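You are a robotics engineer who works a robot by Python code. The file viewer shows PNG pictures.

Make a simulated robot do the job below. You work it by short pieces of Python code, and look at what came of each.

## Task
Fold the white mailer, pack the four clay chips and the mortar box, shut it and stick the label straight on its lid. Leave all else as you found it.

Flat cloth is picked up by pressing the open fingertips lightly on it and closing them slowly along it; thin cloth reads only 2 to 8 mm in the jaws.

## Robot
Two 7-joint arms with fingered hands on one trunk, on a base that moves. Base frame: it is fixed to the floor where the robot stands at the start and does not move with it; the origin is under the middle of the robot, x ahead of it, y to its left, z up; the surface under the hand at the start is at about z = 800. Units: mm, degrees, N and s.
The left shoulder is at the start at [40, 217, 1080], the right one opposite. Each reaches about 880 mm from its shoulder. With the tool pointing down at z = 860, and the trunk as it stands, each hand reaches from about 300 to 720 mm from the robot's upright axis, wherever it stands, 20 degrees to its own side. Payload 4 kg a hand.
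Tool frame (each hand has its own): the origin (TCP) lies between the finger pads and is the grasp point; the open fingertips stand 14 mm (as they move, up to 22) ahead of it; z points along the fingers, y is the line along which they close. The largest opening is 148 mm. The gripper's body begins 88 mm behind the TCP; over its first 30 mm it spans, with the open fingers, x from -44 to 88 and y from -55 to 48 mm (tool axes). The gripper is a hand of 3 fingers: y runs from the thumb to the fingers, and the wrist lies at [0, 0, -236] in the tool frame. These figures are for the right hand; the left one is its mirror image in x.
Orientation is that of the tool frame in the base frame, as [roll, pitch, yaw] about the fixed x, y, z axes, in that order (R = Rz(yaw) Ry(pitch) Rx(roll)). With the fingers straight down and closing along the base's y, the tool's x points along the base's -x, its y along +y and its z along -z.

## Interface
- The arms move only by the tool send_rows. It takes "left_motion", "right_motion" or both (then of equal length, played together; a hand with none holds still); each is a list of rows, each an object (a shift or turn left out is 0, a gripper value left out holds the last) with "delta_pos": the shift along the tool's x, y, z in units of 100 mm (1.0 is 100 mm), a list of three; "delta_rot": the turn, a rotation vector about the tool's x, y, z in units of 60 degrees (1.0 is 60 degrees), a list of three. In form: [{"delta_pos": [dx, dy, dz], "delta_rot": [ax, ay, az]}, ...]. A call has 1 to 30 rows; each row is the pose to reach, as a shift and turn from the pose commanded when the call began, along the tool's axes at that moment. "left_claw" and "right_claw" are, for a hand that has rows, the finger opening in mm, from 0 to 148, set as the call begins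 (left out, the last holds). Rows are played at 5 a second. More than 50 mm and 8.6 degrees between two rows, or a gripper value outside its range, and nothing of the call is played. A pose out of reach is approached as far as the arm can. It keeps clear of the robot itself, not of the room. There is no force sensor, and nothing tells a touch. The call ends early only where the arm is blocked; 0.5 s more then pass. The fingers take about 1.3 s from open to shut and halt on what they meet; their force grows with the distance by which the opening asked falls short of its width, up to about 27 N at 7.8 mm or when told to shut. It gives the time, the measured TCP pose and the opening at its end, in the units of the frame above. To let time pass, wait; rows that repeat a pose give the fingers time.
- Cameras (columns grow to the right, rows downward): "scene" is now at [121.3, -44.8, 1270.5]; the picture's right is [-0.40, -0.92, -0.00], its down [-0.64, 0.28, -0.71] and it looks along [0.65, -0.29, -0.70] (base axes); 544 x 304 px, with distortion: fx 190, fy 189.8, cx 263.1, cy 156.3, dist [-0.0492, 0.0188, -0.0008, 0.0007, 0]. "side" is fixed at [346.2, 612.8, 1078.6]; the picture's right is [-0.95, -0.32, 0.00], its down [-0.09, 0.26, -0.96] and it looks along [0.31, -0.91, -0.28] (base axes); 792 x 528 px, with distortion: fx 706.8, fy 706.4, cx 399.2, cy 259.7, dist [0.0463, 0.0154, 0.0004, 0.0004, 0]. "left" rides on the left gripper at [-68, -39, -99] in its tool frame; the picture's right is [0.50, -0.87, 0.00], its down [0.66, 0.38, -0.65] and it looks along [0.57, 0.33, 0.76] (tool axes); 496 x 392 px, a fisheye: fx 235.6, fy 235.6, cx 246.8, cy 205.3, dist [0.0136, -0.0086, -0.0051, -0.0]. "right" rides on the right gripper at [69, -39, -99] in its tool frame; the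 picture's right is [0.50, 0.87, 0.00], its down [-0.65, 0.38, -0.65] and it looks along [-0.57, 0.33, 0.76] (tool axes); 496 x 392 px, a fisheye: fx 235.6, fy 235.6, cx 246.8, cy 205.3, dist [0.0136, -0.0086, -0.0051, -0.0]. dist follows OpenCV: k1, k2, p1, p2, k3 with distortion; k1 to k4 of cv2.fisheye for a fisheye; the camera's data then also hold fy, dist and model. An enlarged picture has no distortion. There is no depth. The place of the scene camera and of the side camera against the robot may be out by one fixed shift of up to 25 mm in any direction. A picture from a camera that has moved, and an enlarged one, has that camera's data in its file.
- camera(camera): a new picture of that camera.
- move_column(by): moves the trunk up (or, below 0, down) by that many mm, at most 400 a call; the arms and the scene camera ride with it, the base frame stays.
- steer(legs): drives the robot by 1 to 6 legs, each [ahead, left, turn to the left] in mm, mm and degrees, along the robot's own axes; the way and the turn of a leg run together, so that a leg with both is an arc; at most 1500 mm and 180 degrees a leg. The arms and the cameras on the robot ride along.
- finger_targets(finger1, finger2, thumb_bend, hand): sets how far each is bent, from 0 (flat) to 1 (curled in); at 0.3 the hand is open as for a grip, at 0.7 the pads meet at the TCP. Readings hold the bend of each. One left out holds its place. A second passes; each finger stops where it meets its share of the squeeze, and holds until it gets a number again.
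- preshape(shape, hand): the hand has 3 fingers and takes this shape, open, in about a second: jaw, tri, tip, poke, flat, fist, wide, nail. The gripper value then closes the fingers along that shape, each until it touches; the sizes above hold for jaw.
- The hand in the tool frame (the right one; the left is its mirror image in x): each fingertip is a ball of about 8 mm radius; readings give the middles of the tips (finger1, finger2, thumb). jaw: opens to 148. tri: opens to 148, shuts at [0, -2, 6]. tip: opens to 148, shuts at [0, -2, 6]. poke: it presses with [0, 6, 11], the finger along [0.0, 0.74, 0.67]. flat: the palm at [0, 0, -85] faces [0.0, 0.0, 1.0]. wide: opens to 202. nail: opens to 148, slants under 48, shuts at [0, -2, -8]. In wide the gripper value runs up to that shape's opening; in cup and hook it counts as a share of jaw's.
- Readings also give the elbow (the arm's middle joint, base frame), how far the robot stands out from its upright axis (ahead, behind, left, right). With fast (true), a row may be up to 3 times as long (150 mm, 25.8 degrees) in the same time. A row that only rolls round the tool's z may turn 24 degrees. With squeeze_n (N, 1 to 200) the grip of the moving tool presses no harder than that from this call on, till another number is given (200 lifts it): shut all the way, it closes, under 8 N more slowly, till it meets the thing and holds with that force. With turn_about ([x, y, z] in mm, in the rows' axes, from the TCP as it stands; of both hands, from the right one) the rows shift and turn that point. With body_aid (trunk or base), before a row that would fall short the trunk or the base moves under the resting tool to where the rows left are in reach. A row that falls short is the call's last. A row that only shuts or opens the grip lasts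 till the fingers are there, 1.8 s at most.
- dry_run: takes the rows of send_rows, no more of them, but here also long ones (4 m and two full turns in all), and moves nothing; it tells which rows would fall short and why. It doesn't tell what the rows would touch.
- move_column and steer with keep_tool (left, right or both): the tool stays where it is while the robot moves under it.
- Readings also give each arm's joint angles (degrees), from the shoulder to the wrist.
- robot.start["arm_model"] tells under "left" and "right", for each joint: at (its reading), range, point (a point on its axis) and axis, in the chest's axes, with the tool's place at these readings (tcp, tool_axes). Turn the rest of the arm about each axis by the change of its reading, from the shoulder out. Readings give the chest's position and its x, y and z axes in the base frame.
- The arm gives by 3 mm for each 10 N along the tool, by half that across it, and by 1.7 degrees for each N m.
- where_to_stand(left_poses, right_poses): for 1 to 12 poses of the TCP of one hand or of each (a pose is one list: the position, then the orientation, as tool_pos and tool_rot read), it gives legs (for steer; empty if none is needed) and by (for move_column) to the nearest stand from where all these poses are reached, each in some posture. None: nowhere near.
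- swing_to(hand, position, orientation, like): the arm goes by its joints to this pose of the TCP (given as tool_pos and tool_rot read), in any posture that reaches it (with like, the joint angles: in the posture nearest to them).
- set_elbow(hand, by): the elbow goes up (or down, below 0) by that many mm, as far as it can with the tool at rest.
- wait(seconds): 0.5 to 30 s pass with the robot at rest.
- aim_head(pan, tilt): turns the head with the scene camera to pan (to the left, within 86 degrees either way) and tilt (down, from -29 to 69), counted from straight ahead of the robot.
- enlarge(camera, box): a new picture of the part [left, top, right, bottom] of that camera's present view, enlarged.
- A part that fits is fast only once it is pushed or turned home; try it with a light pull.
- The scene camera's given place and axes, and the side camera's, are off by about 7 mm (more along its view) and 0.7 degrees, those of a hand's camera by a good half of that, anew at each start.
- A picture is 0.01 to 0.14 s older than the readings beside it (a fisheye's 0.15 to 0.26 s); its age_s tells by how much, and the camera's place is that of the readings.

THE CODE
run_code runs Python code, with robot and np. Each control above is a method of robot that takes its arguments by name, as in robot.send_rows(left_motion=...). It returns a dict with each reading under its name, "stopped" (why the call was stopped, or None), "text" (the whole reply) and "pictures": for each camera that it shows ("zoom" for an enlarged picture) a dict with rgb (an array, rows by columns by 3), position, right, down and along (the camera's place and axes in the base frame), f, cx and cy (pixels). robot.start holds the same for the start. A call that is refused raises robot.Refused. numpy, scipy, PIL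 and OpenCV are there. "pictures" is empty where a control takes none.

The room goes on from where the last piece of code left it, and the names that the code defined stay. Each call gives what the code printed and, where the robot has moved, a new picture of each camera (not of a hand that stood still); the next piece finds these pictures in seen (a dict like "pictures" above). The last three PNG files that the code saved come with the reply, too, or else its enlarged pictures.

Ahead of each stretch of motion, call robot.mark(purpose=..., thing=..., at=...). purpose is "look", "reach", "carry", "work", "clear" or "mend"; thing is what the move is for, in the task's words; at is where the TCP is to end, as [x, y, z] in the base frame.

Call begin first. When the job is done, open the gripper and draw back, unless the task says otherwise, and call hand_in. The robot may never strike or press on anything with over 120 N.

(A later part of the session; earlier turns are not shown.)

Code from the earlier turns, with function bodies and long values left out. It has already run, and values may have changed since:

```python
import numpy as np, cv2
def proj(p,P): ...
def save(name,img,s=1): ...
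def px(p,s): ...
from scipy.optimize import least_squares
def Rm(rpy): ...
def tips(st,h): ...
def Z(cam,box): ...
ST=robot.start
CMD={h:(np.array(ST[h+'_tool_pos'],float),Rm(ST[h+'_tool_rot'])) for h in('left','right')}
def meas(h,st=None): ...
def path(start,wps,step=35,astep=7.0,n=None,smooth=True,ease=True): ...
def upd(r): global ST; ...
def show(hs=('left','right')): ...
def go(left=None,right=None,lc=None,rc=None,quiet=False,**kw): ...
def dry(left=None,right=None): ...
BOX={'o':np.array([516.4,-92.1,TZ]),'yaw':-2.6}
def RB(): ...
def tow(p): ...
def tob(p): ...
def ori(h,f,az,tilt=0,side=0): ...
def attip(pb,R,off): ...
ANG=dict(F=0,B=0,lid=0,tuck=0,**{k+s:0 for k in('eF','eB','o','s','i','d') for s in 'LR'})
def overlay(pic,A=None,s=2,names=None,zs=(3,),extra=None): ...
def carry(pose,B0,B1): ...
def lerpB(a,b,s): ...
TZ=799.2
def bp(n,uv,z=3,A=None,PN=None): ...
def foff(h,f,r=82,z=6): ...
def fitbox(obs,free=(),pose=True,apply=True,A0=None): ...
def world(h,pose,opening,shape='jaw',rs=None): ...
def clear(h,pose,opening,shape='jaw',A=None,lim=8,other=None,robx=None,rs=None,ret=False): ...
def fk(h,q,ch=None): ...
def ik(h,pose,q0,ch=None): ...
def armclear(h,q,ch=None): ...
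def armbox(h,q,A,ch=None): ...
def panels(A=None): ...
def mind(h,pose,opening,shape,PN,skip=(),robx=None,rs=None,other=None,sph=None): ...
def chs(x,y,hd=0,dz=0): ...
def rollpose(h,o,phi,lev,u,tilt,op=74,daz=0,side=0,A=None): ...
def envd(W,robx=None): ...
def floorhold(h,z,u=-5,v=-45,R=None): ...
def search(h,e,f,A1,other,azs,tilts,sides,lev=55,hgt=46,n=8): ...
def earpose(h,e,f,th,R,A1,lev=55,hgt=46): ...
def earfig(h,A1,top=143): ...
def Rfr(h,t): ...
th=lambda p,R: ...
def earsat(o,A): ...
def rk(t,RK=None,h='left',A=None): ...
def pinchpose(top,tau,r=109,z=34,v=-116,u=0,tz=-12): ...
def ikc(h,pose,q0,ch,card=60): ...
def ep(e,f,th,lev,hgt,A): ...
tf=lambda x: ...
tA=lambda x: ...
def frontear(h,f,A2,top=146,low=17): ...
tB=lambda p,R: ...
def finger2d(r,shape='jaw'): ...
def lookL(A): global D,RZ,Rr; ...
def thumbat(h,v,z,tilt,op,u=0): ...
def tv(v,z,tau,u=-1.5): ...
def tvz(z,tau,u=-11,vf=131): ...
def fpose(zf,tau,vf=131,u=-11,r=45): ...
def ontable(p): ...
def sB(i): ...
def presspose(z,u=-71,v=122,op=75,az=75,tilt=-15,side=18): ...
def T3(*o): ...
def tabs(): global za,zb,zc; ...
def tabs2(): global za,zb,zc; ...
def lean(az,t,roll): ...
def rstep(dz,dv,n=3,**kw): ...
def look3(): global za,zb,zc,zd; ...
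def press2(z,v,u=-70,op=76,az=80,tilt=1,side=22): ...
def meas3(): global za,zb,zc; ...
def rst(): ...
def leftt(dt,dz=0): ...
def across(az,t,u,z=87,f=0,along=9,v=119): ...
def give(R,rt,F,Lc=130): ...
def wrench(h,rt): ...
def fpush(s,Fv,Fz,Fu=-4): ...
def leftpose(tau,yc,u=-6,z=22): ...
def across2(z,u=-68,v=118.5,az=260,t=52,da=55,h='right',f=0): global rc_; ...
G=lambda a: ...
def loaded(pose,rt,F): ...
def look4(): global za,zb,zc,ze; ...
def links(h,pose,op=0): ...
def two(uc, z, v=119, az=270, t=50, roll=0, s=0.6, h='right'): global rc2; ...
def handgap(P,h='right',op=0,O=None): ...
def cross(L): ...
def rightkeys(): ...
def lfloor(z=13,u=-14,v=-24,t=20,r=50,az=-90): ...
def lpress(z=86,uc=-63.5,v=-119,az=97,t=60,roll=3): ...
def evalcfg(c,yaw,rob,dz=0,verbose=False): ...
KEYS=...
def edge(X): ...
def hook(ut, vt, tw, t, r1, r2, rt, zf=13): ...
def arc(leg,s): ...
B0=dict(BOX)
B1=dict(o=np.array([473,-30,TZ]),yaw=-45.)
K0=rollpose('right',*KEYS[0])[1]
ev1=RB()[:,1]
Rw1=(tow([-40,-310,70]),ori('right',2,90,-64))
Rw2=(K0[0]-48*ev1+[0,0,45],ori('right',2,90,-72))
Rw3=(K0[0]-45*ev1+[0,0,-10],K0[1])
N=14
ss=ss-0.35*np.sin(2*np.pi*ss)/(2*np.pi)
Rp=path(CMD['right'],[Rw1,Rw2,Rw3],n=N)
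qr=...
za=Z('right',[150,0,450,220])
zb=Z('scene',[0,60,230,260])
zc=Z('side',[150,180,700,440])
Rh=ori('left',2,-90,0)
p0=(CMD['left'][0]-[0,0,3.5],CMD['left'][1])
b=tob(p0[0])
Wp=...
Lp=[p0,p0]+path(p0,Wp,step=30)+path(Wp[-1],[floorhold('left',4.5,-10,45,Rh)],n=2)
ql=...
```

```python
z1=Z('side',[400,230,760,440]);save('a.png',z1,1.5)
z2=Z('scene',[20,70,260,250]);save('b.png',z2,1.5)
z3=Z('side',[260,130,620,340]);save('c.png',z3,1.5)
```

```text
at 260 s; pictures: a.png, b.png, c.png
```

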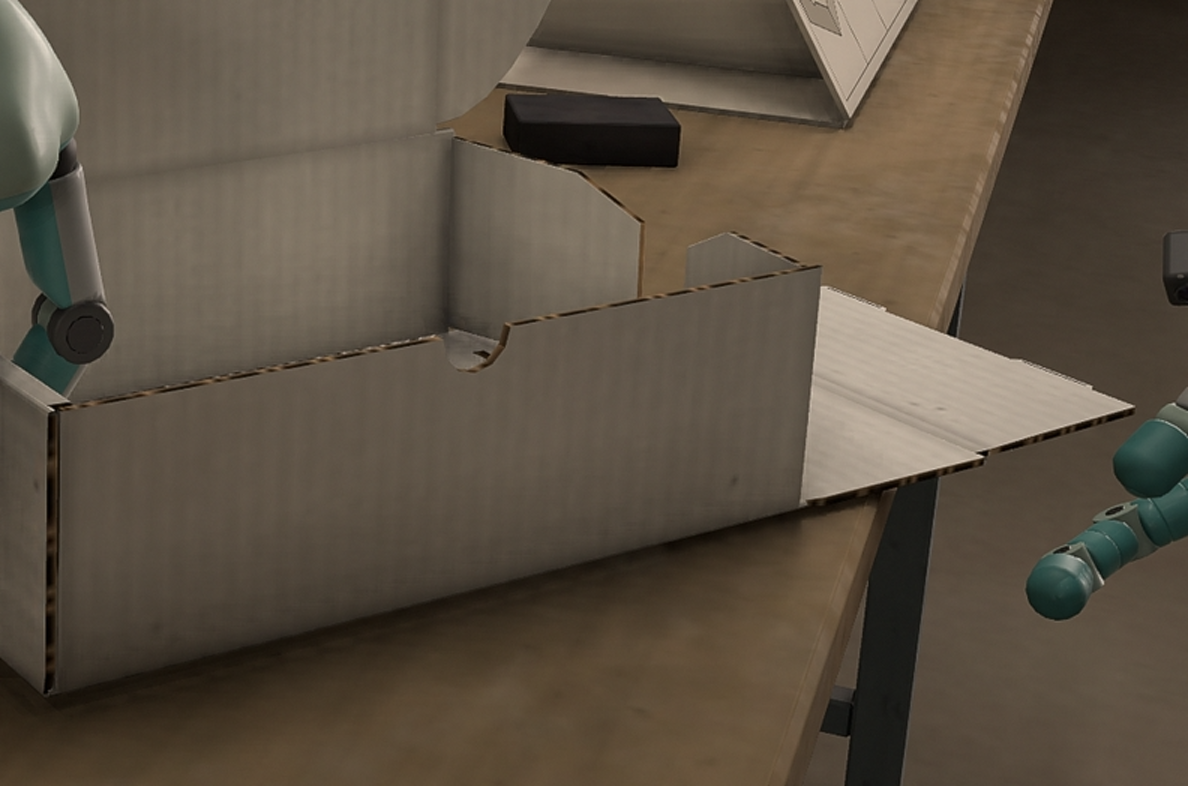

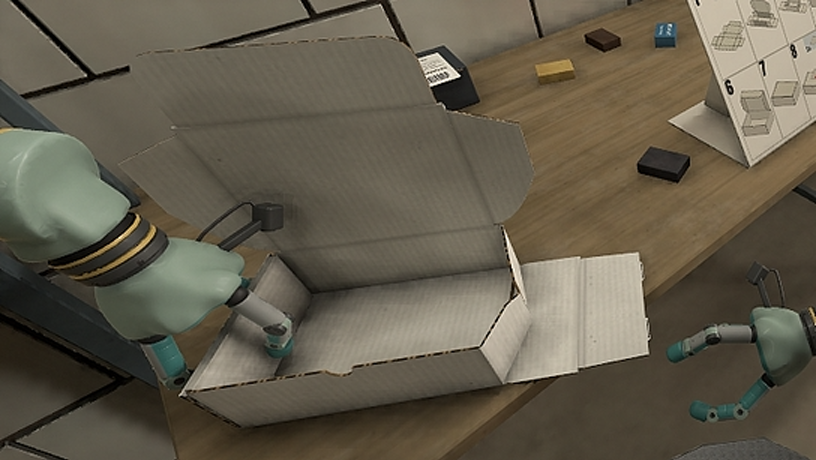

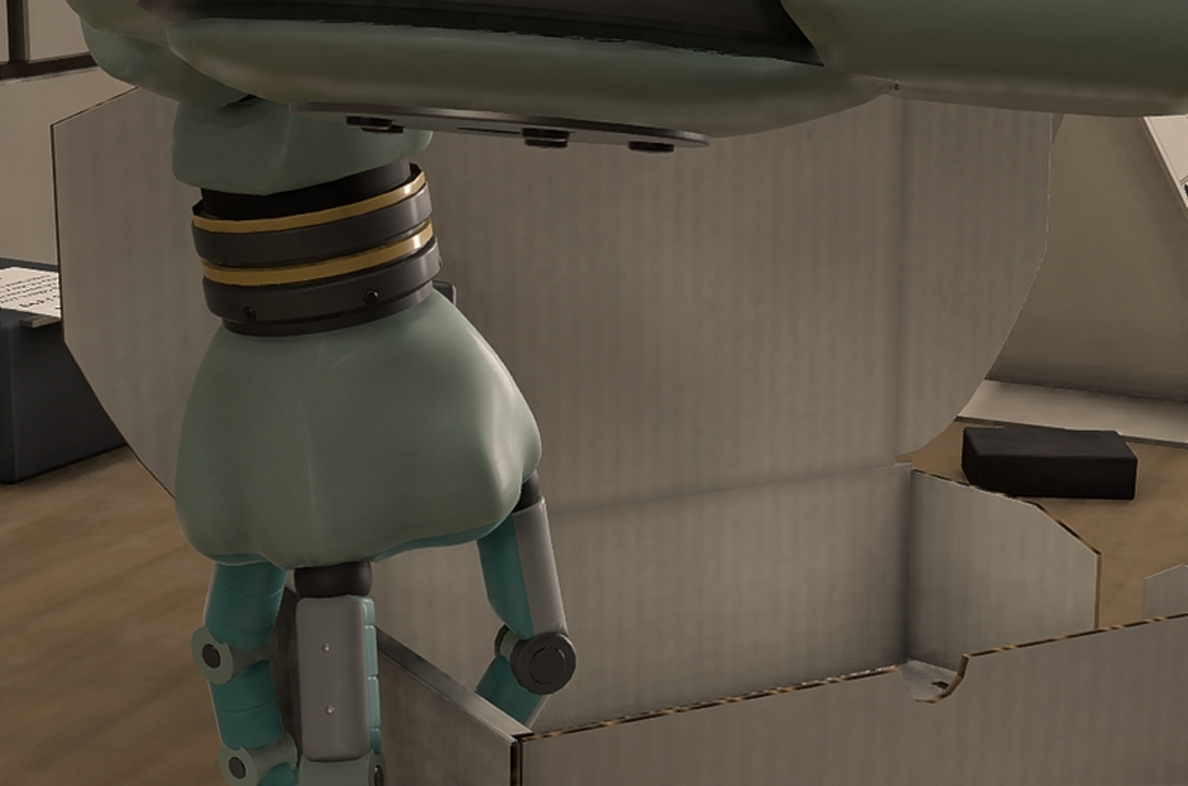

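```python
obs=[(z1,1.5,(821,267),'F',(-153.3,-122),0),(z1,1.5,(62,408),'F',(-153.3,122),0),(z1,1.5,(984,458),'oR',(-82,-197),3),(z1,1.5,(1134,407),'iR',(-75.5,-274.3),3),(z1,1.5,(806,502),'oR',(-82,-124.6),3),(z1,1.5,(50,694),'oL',(-82,124.6),0),(z1,1.5,(453,130),'B',(152,-122),3),
(z1,1.5,(641,222),'eBR',(135,-198),3),(z1,1.5,(687,246),'eFR',(-136,-198),3),(z3,1.5,(52,126),'dL',(281,177),1.5),
(z2,1.5,(119,163),'dL',(281,177),1.5),(z2,1.5,(520,124),'dR',(281,-177),1.5),(z2,1.5,(481,346),'F',(-153.3,-122),1.5),(z2,1.5,(649,354),'iR',(-75.5,-274.3),3),(z2,1.5,(638,253),'iR',(75.5,-274.3),3),(z2,1.5,(579,373),'oR',(-82,-197),3),(z2,1.5,(181,395),'oL',(-82,197),1.5),(z2,1.5,(503,225),'B',(152,-122),1.5)]
def fit6(obs,free=(),apply=False):
    def X(x,n,uv,z):
        A={**ANG,**dict(zip(free,x[6:]))};return np.array([x[0],x[1],TZ+x[3]])+Rm([x[4],x[5],x[2]])@bp(n,uv,z,A=A)
    def res(x): return np.concatenate([(proj(p,X(x,n,uv,z))[0]-px(q,s))/p['f']*np.linalg.norm(X(x,n,uv,z)-p['position']) for p,s,q,n,uv,z in obs])
    so=least_squares(res,[*BOX['o'][:2],BOX['yaw'],0,0,0]+[ANG[f] for f in free],loss='soft_l1')
    print('x y yaw dz roll pitch',so.x[:6].round(1),dict(zip(free,so.x[6:].round(1))),np.linalg.norm(so.fun.reshape(-1,2),axis=1).round(1));return so.x
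x=fit6(obs,('F','B','lid','eFR','eBR'))
```

```text
x y yaw dz roll pitch [475.8 -38.9 -43.7   2.2   0.5   0.1] {'F': np.float64(92.4), 'B': np.float64(86.2), 'lid': np.float64(0.7), 'eFR': np.float64(72.1), 'eBR': np.float64(77.1)} [0.9 2.4 0.2 1.  1.2 1.4 2.4 0.3 2.1 4.2 0.6 1.7 2.4 2.8 2.5 5.4 0.6 2.8]
at 260 s; pictures: none, as the robot has not moved
```

```python
BOX.update(o=np.array([475.8,-38.9,TZ]),yaw=-43.7);ANG.update(F=91,B=86.5,lid=0.7,eFR=72,eBR=77)
print(tob(tips(ST,'left')).round(1))
Rh=ori('left',2,-90,0)
p0=(CMD['left'][0]-[0,0,3.],CMD['left'][1]);b=tob(p0[0])
p1=(tow([b[0]-1,b[1]+6,b[2]+1]),p0[1])
Wp=[(tow([-8,b[1]+7,60]),p0[1]),(tow([-9,b[1]+2,106]),ori('left',2,-90,-6)),(tow([-9,70,112]),Rh),(tow([-8,46,70]),Rh),floorhold('left',17,-8,45,Rh)]
Lp=[p0,p1]+path(p1,Wp,step=28)+path(Wp[-1],[floorhold('left',4.5,-8,45,Rh)],n=2)
for l in Lp: print(tob(l[0]).round(),clear('left',l,84,lim=5))
```

```text
[[ 33.2 137.1  14.4]
 [-34.5 137.4  19.3]
 [ -8.7 114.9  26.8]]
[ -7. 117.  24.] lid:cam=4.5 eBL:tip0=0.2 eBL:f0_2=1.4 oL:tip0=-1.7 oL:f0_2=-0.5 iL:tip0=4.8
[ -8. 123.  25.] oL:tip0=4.3
[ -8. 123.  40.] 
[ -8. 124.  58.] 
[ -8. 122.  84.] 
[ -9. 118. 106.] 
[ -9.  88. 111.] 
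[ -9.  62. 107.] 
[-8. 47. 79.] lid:cam=3.2
[-8. 46. 57.] lid:cam=2
[-8. 45. 39.] lid:cam=1.2
[-8. 45. 23.] F:f1_1=4.4 lid:cam=0.4
[-8. 45. 17.] table:tip0=2.7 table:tip1=2.7 base:tip0=-0.3 base:tip1=-0.3 F:f1_1=4.5 lid:cam=0.1
[-8. 45. 10.] table:tip0=-3.5 table:tip1=-3.5 base:tip0=-6.5 base:tip1=-6.5 F:f1_1=4.6 lid:cam=-0.2
at 260 s; pictures: none, as the robot has not moved
```

```python
Rh=ori('left',2,-98,0)
Wp=[(tow([-8,b[1]+7,60]),p0[1]),(tow([-9,b[1]+2,106]),ori('left',2,-92,-6)),(tow([-9,70,112]),Rh),(tow([-9,46,70]),Rh),floorhold('left',17,-9,45,Rh)]
Lp=[p1]+path(p1,Wp,step=28)+path(Wp[-1],[floorhold('left',4.5,-9,45,Rh)],n=2)
print([clear('left',l,84,lim=4) for l in Lp])
robot.mark(purpose='carry',thing='white mailer',at=[float(x) for x in p0[0]])
go(left=[p0],quiet=True)
robot.mark(purpose='reach',thing='floor of the mailer',at=[float(x) for x in Lp[-1][0]])
go(left=[p0]+Lp,lc=84,squeeze_n=200)
print(wrench('left',[0,0,6]))
z1=Z('side',[400,230,760,440]);save('a.png',overlay(z1,ANG,s=1.5))
z2=Z('scene',[20,70,260,250]);save('b.png',overlay(z2,ANG,s=2))
```

```text
['', '', '', '', '', '', '', '', '', '', '', 'table:tip0=2.7 table:tip1=2.7 base:tip0=-0.3 base:tip1=-0.3', 'table:tip0=-3.5 table:tip1=-3.5 base:tip0=-6.5 base:tip1=-6.5']
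t 264.7
left pos [498.   -1.4 817.4] err [-2.4 -1.3  7.7] aerr 0.5 open 84.2 q [96.2, 37.7, -104.9, 93.8, -114.5, 94.3, -84.4] 
   tips(box) [[36.3, 61.0, 13.7], [-49.9, 73.3, 13.6], [-16.6, -6.6, 12.8]]
[-1.2 -3.6 25.7]
at 265 s; pictures: scene, left, side, a.png, b.png
```

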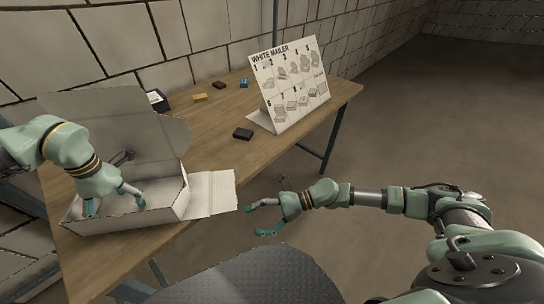

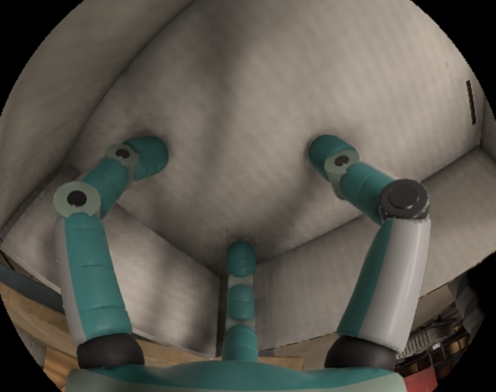

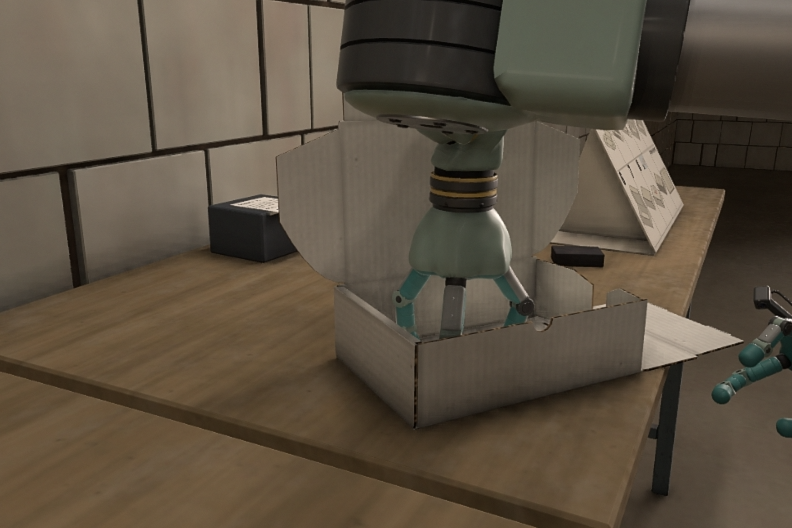

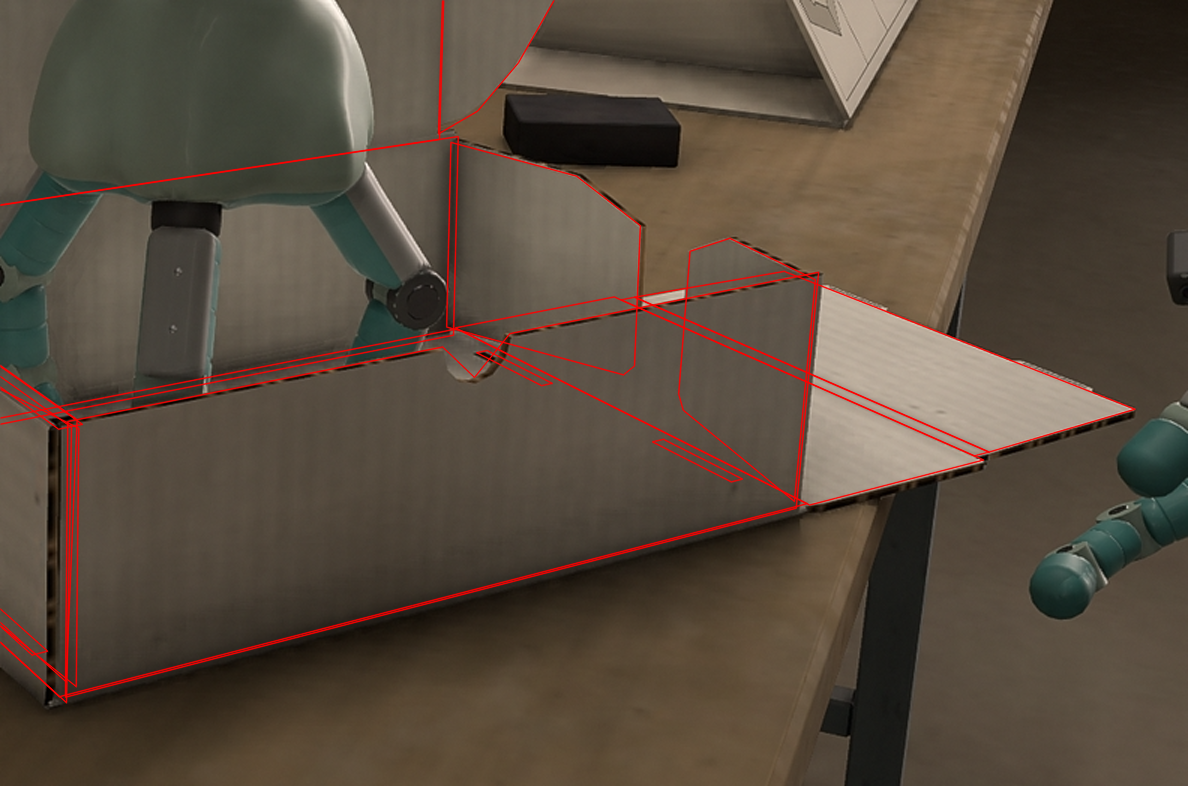

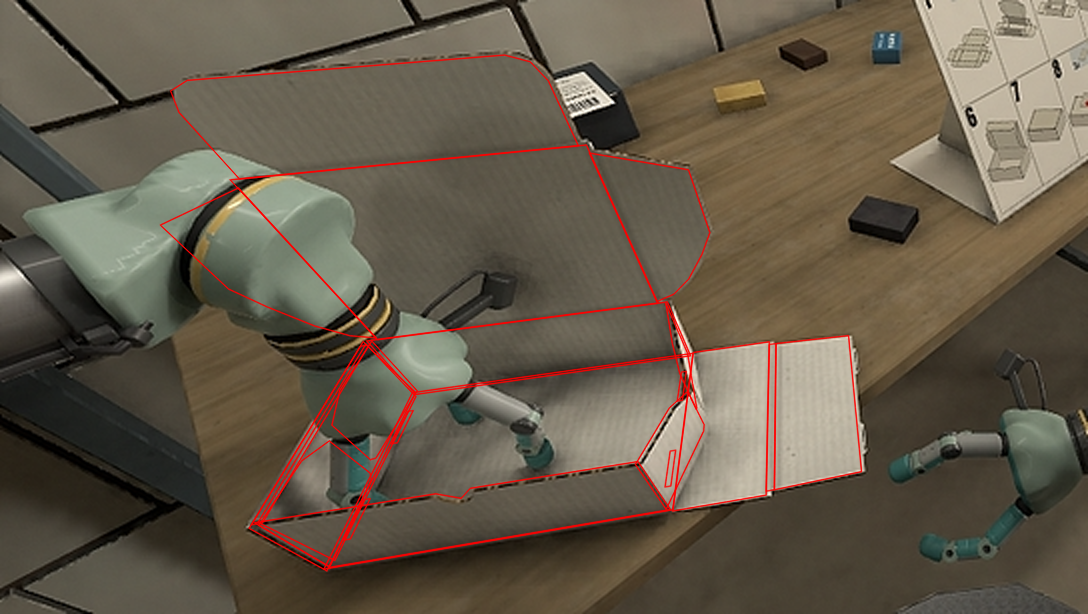

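```python
def keyat(s):
    K=np.array(KEYS,float);return [np.interp(s,np.arange(len(K)),K[:,i]) for i in range(5)]
Lw=world('left',meas('left'),84)
qr=np.array(ST['right_joint angles'],float)
for s in np.arange(0,6.01,0.33333):
    k=keyat(s);A,P=rollpose('right',*k);qr,e=ik('right',P,qr)
    print(round(s,1),np.round(k),tob(P[0]).round(),qr.round(),clear('right',P,74,A={**A,'eFR':72 if s<1 else 89,'eBR':77 if s<1 else 89},lim=14),handgap(P,op=74)[0],armbox('right',qr,{**ANG,**A}))
```

```text
0.0 [  0.   0.  58. -48.  74.] [ -48. -281.  -65.] [ 31.  54. -63. 105. -53.  32. -99.] iR:f2_2=0 iR:f2_1=1.5 238.1 (174, 'iR')
0.3 [  7.   4.  57. -46.  71.] [ -46. -284.  -41.] [ 38.  57. -69. 110. -58.  29. -87.] iR:f2_2=0 iR:f2_1=2.8 233.6 (176, 'iR')
0.7 [ 13.   8.  55. -44.  68.] [ -44. -283.  -17.] [ 46.  60. -75. 114. -65.  27. -74.] table:f0_2=10.7 table:tip0=10.8 iR:f2_2=0 iR:f2_1=3.8 225.8 (178, 'iR')
1.0 [ 20.  12.  54. -42.  65.] [ -42. -279.    5.] [ 55.  60. -80. 118. -74.  26. -60.] table:tip0=3.9 table:f0_2=4.6 iR:f2_2=0 iR:f2_1=4.5 216.1 (178, 'iR')
1.3 [ 28.  13.  53. -38.  61.] [ -38. -271.   27.] [ 62.  60. -83. 120. -85.  29. -45.] table:tip0=-1 table:f0_2=0.4 iR:f2_2=0 iR:f2_1=5 205.0 (179, 'iR')
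1.7 [ 37.  14.  53. -34.  58.] [ -34. -261.   47.] [ 69.  58. -85. 122. -94.  35. -34.] iR:f2_2=0 iR:tip2=3.3 192.5 (180, 'iR')
2.0 [ 45.  15.  52. -30.  54.] [ -30. -248.   65.] [ 74.  55. -85. 122. -99.  41. -27.] iR:f2_2=0 iR:tip2=1.6 178.9 (180, 'iR')
2.3 [ 53.  15.  51. -26.  50.] [ -26. -233.   79.] [  79.   51.  -86.  122. -103.   46.  -22.] iR:f2_2=0 iR:tip2=0.6 165.3 (181, 'iR')
2.7 [ 62.  16.  51. -22.  47.] [ -22. -218.   91.] [  83.   47.  -87.  120. -104.   51.  -19.] iR:tip2=0 iR:f2_2=0 151.0 (182, 'iR')
3.0 [ 70.  16.  50. -18.  43.] [ -18. -201.   99.] [  87.   43.  -88.  118. -105.   56.  -17.] iR:tip2=0 iR:f2_2=0.6 136.5 (168, 'dR')
3.3 [ 75.  18.  53. -16.  40.] [ -16. -189.  107.] [  90.   39.  -89.  116. -105.   59.  -17.] iR:tip2=0 iR:f2_2=1.2 127.1 (156, 'dR')
3.7 [ 81.  19.  56. -13.  38.] [ -13. -176.  114.] [  92.   36.  -89.  113. -105.   62.  -16.] iR:tip2=0 iR:f2_2=1.7 116.8 (145, 'dR')
4.0 [ 86.  21.  59. -11.  35.] [ -11. -162.  119.] [  94.   32.  -90.  110. -104.   65.  -16.] iR:tip2=0 iR:f2_2=2.2 105.4 (135, 'dR')
4.3 [ 86.  31.  57. -11.  31.] [ -11. -154.  117.] [  96.   29.  -92.  108. -104.   68.  -17.] iR:tip2=0 iR:f2_2=2.9 95.9 (127, 'dR')
4.7 [ 85.  40.  54. -11.  28.] [ -11. -148.  115.] [  98.   26.  -93.  105. -104.   71.  -17.] iR:tip2=0 iR:f2_2=3.5 86.6 (121, 'dR')
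5.0 [ 85.  50.  52. -11.  24.] [ -11. -143.  111.] [  99.   23.  -95.  103. -104.   74.  -18.] iR:tip2=0 iR:f2_2=4.1 78.0 (115, 'dR')
5.3 [ 85.  65.  50. -11.  22.] [ -11. -133.  102.] [  99.   20.  -96.  100. -104.   75.  -18.] iR:tip2=0 iR:f2_2=5.2 dR:cam=9.3 64.5 (104, 'tuck')
5.7 [ 85.  80.  49. -11.  20.] [ -11. -127.   91.] [  99.   18.  -97.   98. -104.   76.  -18.] lid:cam=9.4 oR:tip0=6 oR:tip1=6 sR:tip0=6 sR:tip1=6 iR:tip2=0 iR:f2_2=5.9 dR:cam=7.1 53.2 (92, 'tuck')
6.0 [ 85.  95.  47. -11.  18.] [ -11. -124.   80.] [  99.   16.  -99.   97. -105.   77.  -19.] lid:cam=6.8 eFR:tip1=12.1 eBR:tip0=11.7 oR:tip1=3.6 oR:tip0=3.6 sR:tip1=4.6 sR:tip0=4.6 iR:tip2=0 iR:f2_2=6.4 dR:cam=6.6 44.6 (84, 'tuck')
at 265 s; pictures: none, as the robot has not moved
```

```python
KEYS=[(0,0,58,-54,74),(20,12,54,-57,65),(45,15,52,-46,54),(70,16,50,-28,43),(86,21,59,-16,35),(85,50,52,-12,24),(85,95,47,-12,18)]
S=np.linspace(0,1.6,13);PS=[rollpose('right',*keyat(s))[1] for s in S]
print([mind('right',P,74,'jaw',{})[:1] for P in PS])
ev=RB()[:,1];eu=RB()[:,0]
K0=PS[0];pre=(K0[0]-10*ev-[0,0,9],K0[1])
Rp=path(CMD['right'],[pre]+PS[1::2]+[PS[-1]],step=16,astep=4)
print(len(Rp),[tob(p[0]).round().tolist() for p in Rp],[mind('right',P,74,'jaw',{})[0] for P in Rp])
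robot.mark(purpose='work',thing='right side wall of the mailer',at=[float(x) for x in Rp[-1][0]])
go(right=Rp)
A=rollpose('right',*keyat(1.6))[0]
print(wrench('right',foff('right',2,45)),wrench('left',[0,0,6]))
z1=Z('side',[500,200,792,400]);save('a.png',overlay(z1,{**A,'eFR':88,'eBR':88},s=1.5))
z2=Z('scene',[130,130,290,250]);save('b.png',z2,1.5)
```

```text
[(31.5,), (34.2,), (35.0,), (30.1,), (24.0,), (19.5,), (17.2,), (16.6,), (15.1,), (12.6,), (10.3,), (11.6,), (16.0,)]
12 [[-60.0, -310.0, -75.0], [-56.0, -300.0, -75.0], [-54.0, -291.0, -74.0], [-54.0, -284.0, -63.0], [-55.0, -283.0, -47.0], [-56.0, -284.0, -29.0], [-57.0, -283.0, -12.0], [-57.0, -279.0, 3.0], [-55.0, -275.0, 17.0], [-54.0, -271.0, 27.0], [-52.0, -267.0, 36.0], [-51.0, -263.0, 44.0]] [54.1, 44.6, 36.8, 33.4, 34.8, 25.4, 18.0, 16.3, 13.1, 10.4, 11.9, 16.0]
t 267.7
right pos [ 255.4 -193.5  846.3] err [-2.1  0.6  3.6] aerr 0.1 open 73.3 q [76.9, 59.4, -97.1, 126.4, -95.1, 25.6, -27.4] 
   tips(box) [[-13.8, -270.6, 25.1], [-91.7, -269.9, 25.0], [-53.6, -235.8, 82.2]]
[-2.5 -4.8  5.1] [-1.4 -2.7 26.3]
at 268 s; pictures: scene, right, side, a.png, b.png
```

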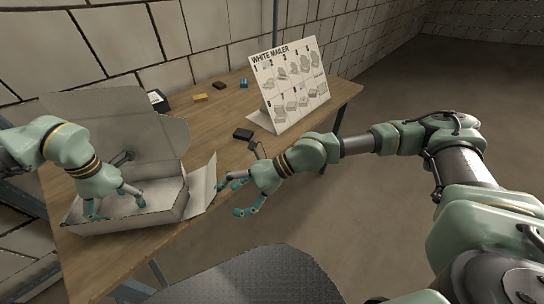

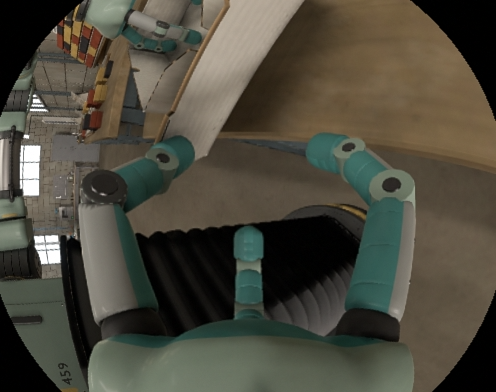

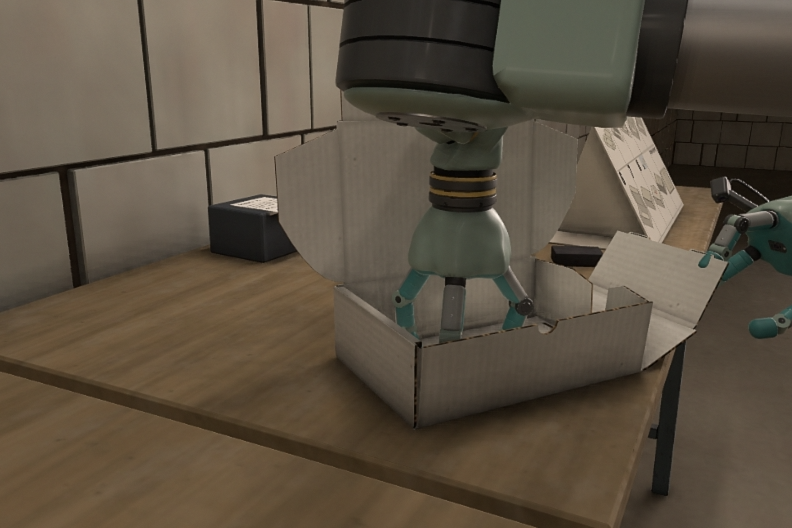

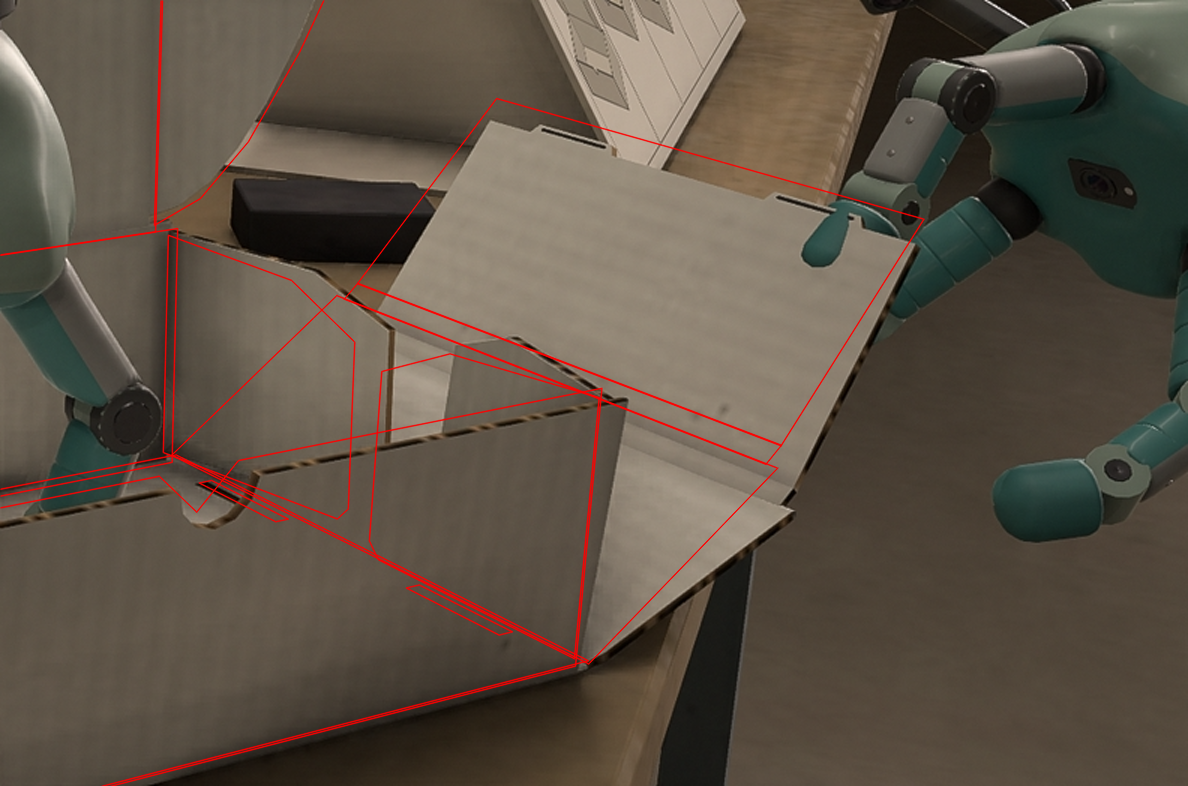

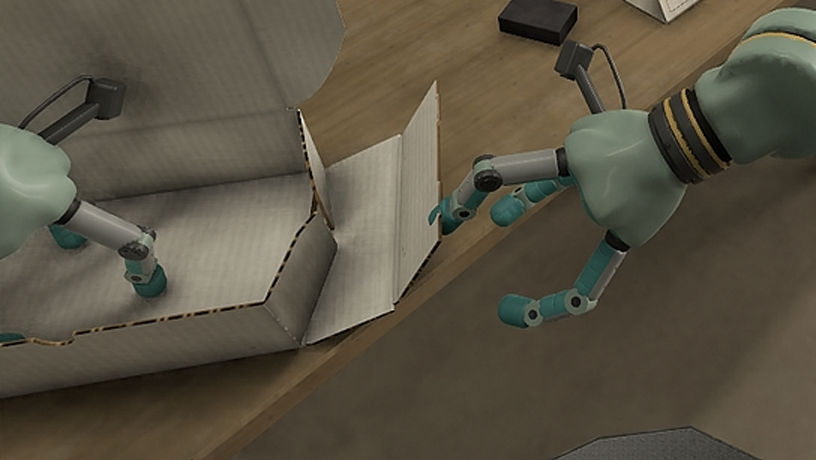

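```python
obs=[(z1,1.5,(628,401),'F',(-153.3,-122),0),(z1,1.5,(793,511),'oR',(-82,-197),3),(z1,1.5,(917,246),'iR',(-75.5,-274.3),3),(z1,1.5,(490,121),'iR',(75.5,-274.3),3),(z1,1.5,(584,664),'oR',(-82,-124.6),3),(z1,1.5,(172,221),'B',(152,-122),3),
(z1,1.5,(391,329),'eBR',(135,-198),3),(z1,1.5,(455,347),'eFR',(-136,-198),3),(z1,1.5,(515,338),'eFR',(-148,-173),3),
(z2,1.5,(266,303),'F',(-153.3,-122),1.5),(z2,1.5,(394,311),'oR',(-82,-197),3),(z2,1.5,(436,80),'iR',(75.5,-274.3),3),(z2,1.5,(399,135),'oR',(82,-197),3),(z2,1.5,(298,109),'B',(152,-122),1.5),(z2,1.5,(336,243),'eFR',(-85,-197),1.5),(z2,1.5,(304,346),'oR',(-82,-124.6),3)]
ANG.update(oR=25,sR=14,iR=14)
A=fitbox(obs,free=('F','B','eFR','eBR','oR','iR'),pose=False)
```

```text
fit [475.8 -38.9] yaw -43.70 {'F': np.float64(85.9), 'B': np.float64(85.6), 'eFR': np.float64(72.6), 'eBR': np.float64(76.6), 'oR': np.float64(22.5), 'iR': np.float64(21.1)} res mm [0.9 0.7 0.9 1.1 1.4 2.1 0.3 2.2 0.4 4.6 4.7 3.5 3.9 2.7 4.1 3.4]
at 268 s; pictures: none, as the robot has not moved
```

```python
z1=Z('side',[385,315,455,375]);z4=Z('side',[320,270,390,330]);save('a.png',np.hstack([z1['rgb'],z4['rgb']]))
z2=Z('scene',[170,180,220,230]);save('b.png',z2,1.3)
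z3=Z('left',[0,150,330,392]);save('c.png',z3,2)
```

```text
at 268 s; pictures: a.png, b.png, c.png
```

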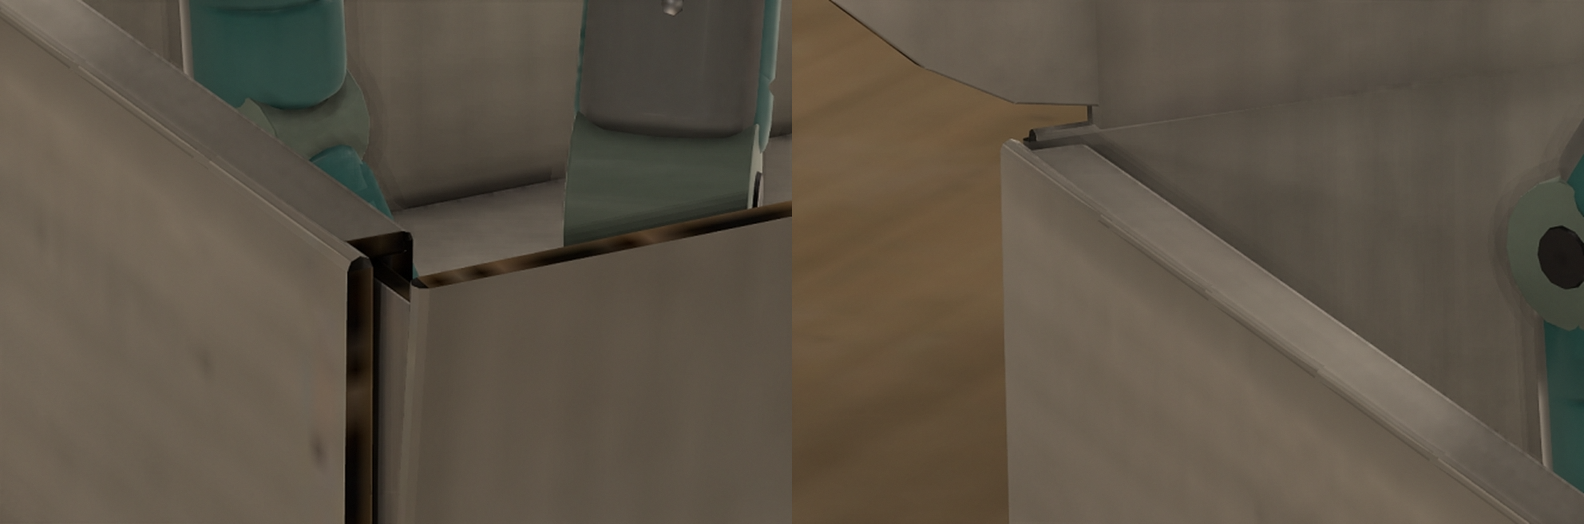

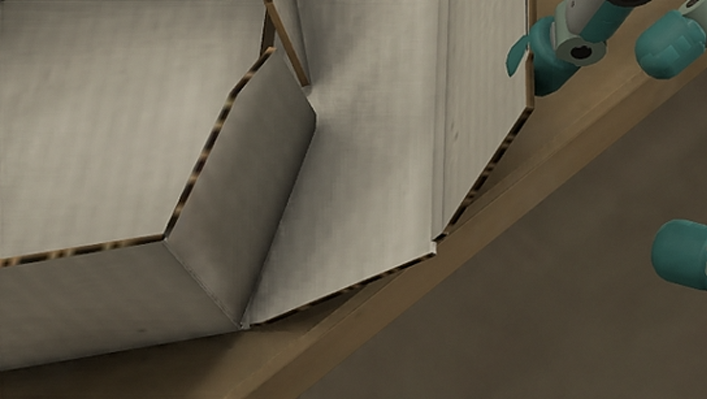

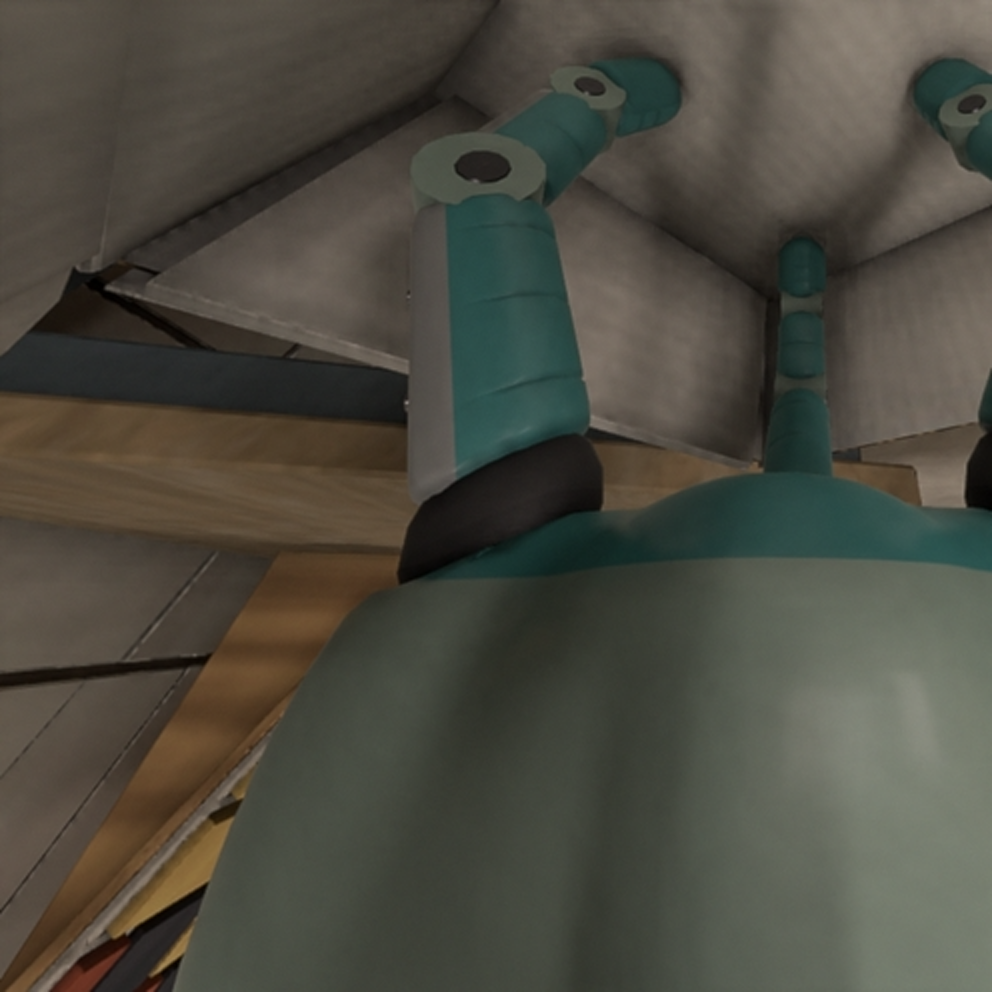

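```python
ANG.update(sR=17.5,iR=17.5)
def earpose(v,z=55,r=60,t=40,u=0,az=90,side=0): return attip([u,v,z],ori('right',2,az,-t,side),[0,r/2,6])
Lw=world('left',meas('left'),84)
def gap2(P,rs,h='right',O=None):
    O=O or Lw;W,r,nm=world(h,P,0,rs=rs);D=np.linalg.norm(W[:,None]-O[0],axis=2)-O[1]-r[:,None];i,k=np.unravel_index(D.argmin(),D.shape);return round(float(D.min()),1),nm[i],O[2][k]
for t in(30,40,50):
  for az in(90,84):
    for r,v,e in((60,-66,158),(75,-72,167)):
        P=earpose(v,r=r,t=t,az=az);A={'oR':3,'sR':4,'iR':4,'eFR':e,'eBR':e}
        print(t,az,r,gap2(P,[r,r,20]),clear('right',P,0,A=A,rs=[r,r,20],lim=4),armbox('right',ik('right',P,ST['right_joint angles'])[0],{**ANG,**A}))
```

```text
30 90 60 (1.4, 'f2_2', 'f2_0') lid:cam=-1.8 eFR:f1_2=-0.1 eFR:tip1=0.3 eBR:f0_2=0.2 eBR:tip0=0.5 (56, 'tuck')
30 90 75 (2.3, 'tip2', 'f2_0') lid:cam=-1.5 eFR:tip1=-1.1 eFR:f1_2=-0.5 eBR:tip0=-0.9 eBR:f0_2=-0.3 (56, 'tuck')
30 84 60 (5.5, 'f2_1', 'palm') lid:cam=-1.7 eFR:f1_2=-2.3 eFR:tip1=-1.5 eBR:tip0=2.8 eBR:f0_2=2.9 (64, 'tuck')
30 84 75 (4.9, 'f2_1', 'palm') lid:cam=-2.1 eFR:tip1=-2.3 eFR:f1_2=-2.1 eBR:tip0=1 eBR:f0_2=1.9 (64, 'tuck')
40 90 60 (6.2, 'tip2', 'f2_0') lid:cam=-1.9 eFR:f1_2=0.2 eFR:tip1=0.3 eBR:f0_2=0.5 eBR:tip0=0.5 (56, 'dR')
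40 90 75 (7.9, 'tip2', 'f2_0') lid:cam=-1.6 eFR:tip1=-1.1 eFR:f1_2=-0.4 eBR:tip0=-0.9 eBR:f0_2=-0.1 (59, 'dR')
40 84 60 (9.3, 'tip2', 'f2_0') lid:cam=0.8 eFR:f1_2=-2.1 eFR:tip1=-1.5 eBR:tip0=2.8 eBR:f0_2=3.3 (68, 'dR')
40 84 75 (11.3, 'tip2', 'f2_0') lid:cam=0.5 eFR:tip1=-2.3 eFR:f1_2=-2 eBR:tip0=1 eBR:f0_2=2.2 (70, 'dR')
50 90 60 (12.5, 'tip2', 'f2_0') lid:cam=-2.2 eFR:tip1=0.3 eFR:f1_2=0.5 eBR:tip0=0.5 eBR:f0_2=0.7 dR:cam=-2.1 (57, 'dR')
50 90 75 (15.9, 'tip2', 'f2_0') lid:cam=-1.9 eFR:tip1=-1.1 eFR:f1_2=-0.2 eBR:tip0=-0.9 eBR:f0_2=0 dR:cam=-1.8 (59, 'dR')
50 84 60 (14.6, 'tip2', 'f2_0') lid:cam=3.8 eFR:f1_2=-1.9 eFR:tip1=-1.5 eBR:tip0=2.8 eBR:f0_2=3.6 dR:cam=3 (71, 'dR')
50 84 75 (18.1, 'tip2', 'f2_0') eFR:tip1=-2.3 eFR:f1_2=-2 eBR:tip0=1 eBR:f0_2=2.5 dR:cam=2.8 (73, 'dR')
at 268 s; pictures: none, as the robot has not moved
```

```python
ek=dict(t=48,az=84,u=1.5)
p,R=CMD['right'];b=tob(p)
W1=(tow([b[0],b[1]-28,b[2]-22]),R);W2=(tow([b[0]+8,b[1]-48,b[2]+5]),R);W3=(tow([-20,-270,88]),ori('right',2,86,-52));W4=earpose(-162,z=57,**ek)
Rp=path(CMD['right'],[W1,W2,W3,W4],step=24)
Ar={'oR':5,'sR':5,'iR':5}
for P in Rp: print(tob(P[0]).round(),clear('right',P,74,A=Ar,lim=14))
print(clear('right',W4,104,A=Ar,lim=14))
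```

```text
[ -52. -274.   30.] table:tip0=12.1 table:f0_2=13.4 iR:tip0=12 iR:f0_2=12.7
[ -52. -286.   22.] 
[ -48. -298.   25.] 
[ -43. -310.   45.] 
[ -39. -305.   64.] 
[ -27. -284.   83.] 
[ -17. -262.   88.] 
[ -10. -240.   88.] 
[  -5. -218.   87.] 
[  -1. -197.   87.] 
[   1. -178.   86.] 
[   2. -162.   85.] 
[   3. -146.   83.] eFR:tip1=5.6 eFR:f1_2=11
eFR:tip1=13.2
at 268 s; pictures: none, as the robot has not moved
```

```python
robot.mark(purpose='mend',thing='right ears of the mailer',at=[float(x) for x in Rp[-1][0]])
go(right=Rp,quiet=True)
upd(robot.finger_targets(finger1=0.42,finger2=0.42,thumb_bend=0.635,hand='right'));show(['right']);print(ST['right_fingertips'])
z1=Z('side',[500,200,792,400]);save('a.png',overlay(z1,{'oR':0,'sR':0,'iR':0},s=1.5))
z2=Z('scene',[130,130,290,250]);save('b.png',z2,1.5)
```

```text
right pos [ 374.4 -146.1  886.3] err [-2.5  0.9  3.8] aerr 0.5 open 57.0 q [90.5, 35.9, -97.4, 114.4, -112.8, 41.5, 2.0] 
   tips(box) [[51.4, -167.7, 60.2], [-51.7, -157.5, 60.8], [3.2, -129.3, 99.3]]
[[52.4, 30.1, 6.6], [-51.2, 29.7, 6.4], [0.6, -21.4, 5.6]]
at 273 s; pictures: scene, right, side, a.png, b.png
```

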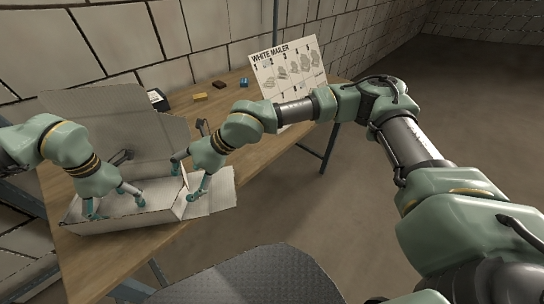

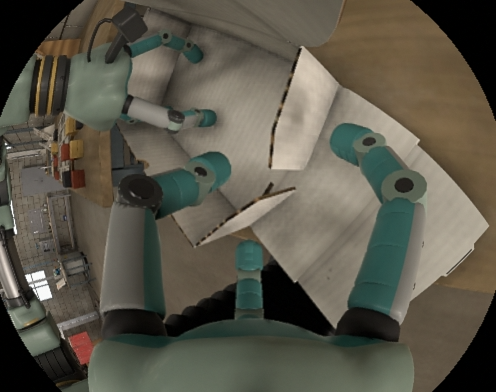

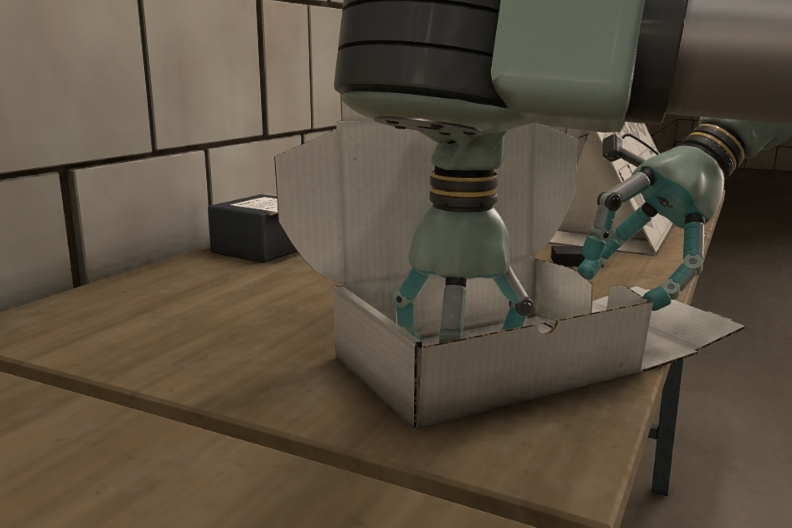

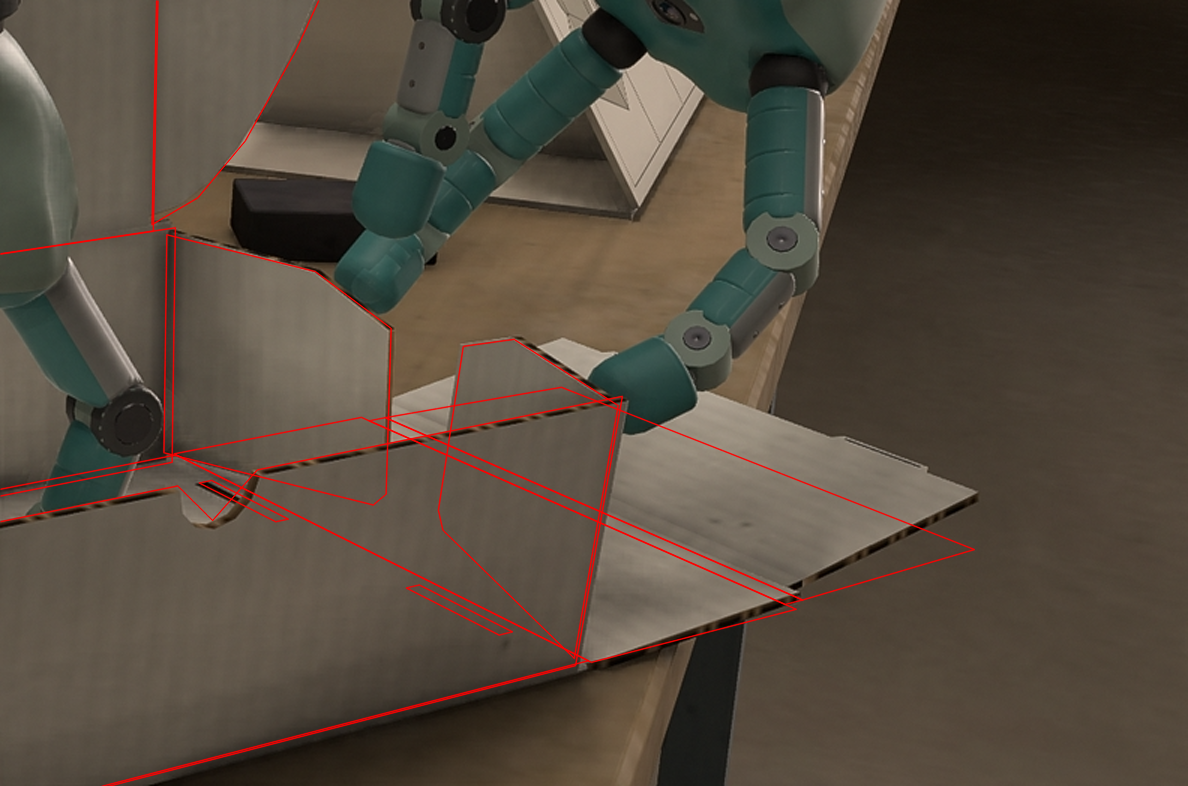

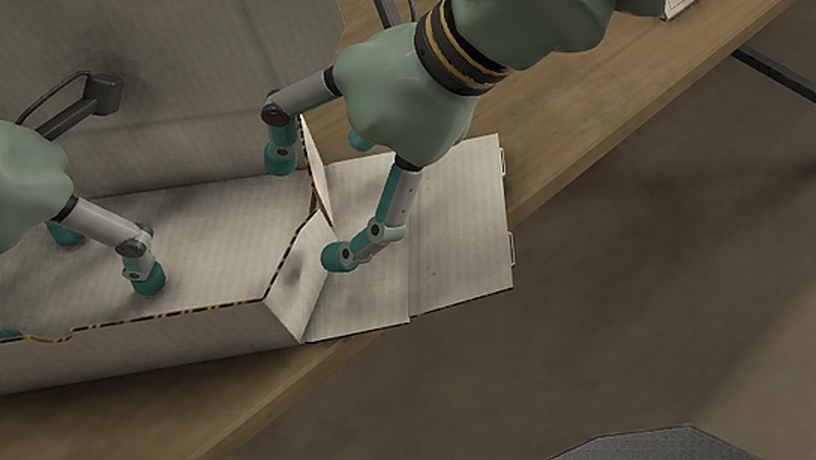

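```python
Pe=earpose(-68,z=53,t=48,az=84,u=2.5)
Rp=path(CMD['right'],[earpose(-140,z=53,t=48,az=84,u=2.5),Pe],step=12)
robot.mark(purpose='work',thing='right ears of the mailer',at=[float(x) for x in Pe[0]])
go(right=Rp);show(['left'])
z1=Z('right',[100,0,420,320]);save('a.png',overlay(z1,{'eFR':155,'eBR':153},s=2,names=['eFR','eBR','F','B','base']))
z2=Z('scene',[120,140,220,240]);save('b.png',z2,1.5)
```

```text
t 275.2
right pos [441.5 -77.3 881.6] err [-1.   2.4  3.1] aerr 0.2 open 56.3 q [90.0, 20.9, -96.8, 103.1, -117.1, 42.6, 8.4] 
   tips(box) [[51.2, -70.6, 56.9], [-53.1, -60.4, 56.4], [4.3, -33.2, 94.6]]
left pos [499.5  -0.9 816.4] err [-0.9 -0.8  6.7] aerr 0.6 open 83.7 q [96.7, 37.8, -104.9, 94.0, -114.4, 94.7, -84.3] 
   tips(box) [[37.5, 63.3, 11.4], [-47.9, 75.0, 11.1], [-16.0, -5.8, 10.6]]
at 276 s; pictures: scene, right, side, a.png, b.png
```

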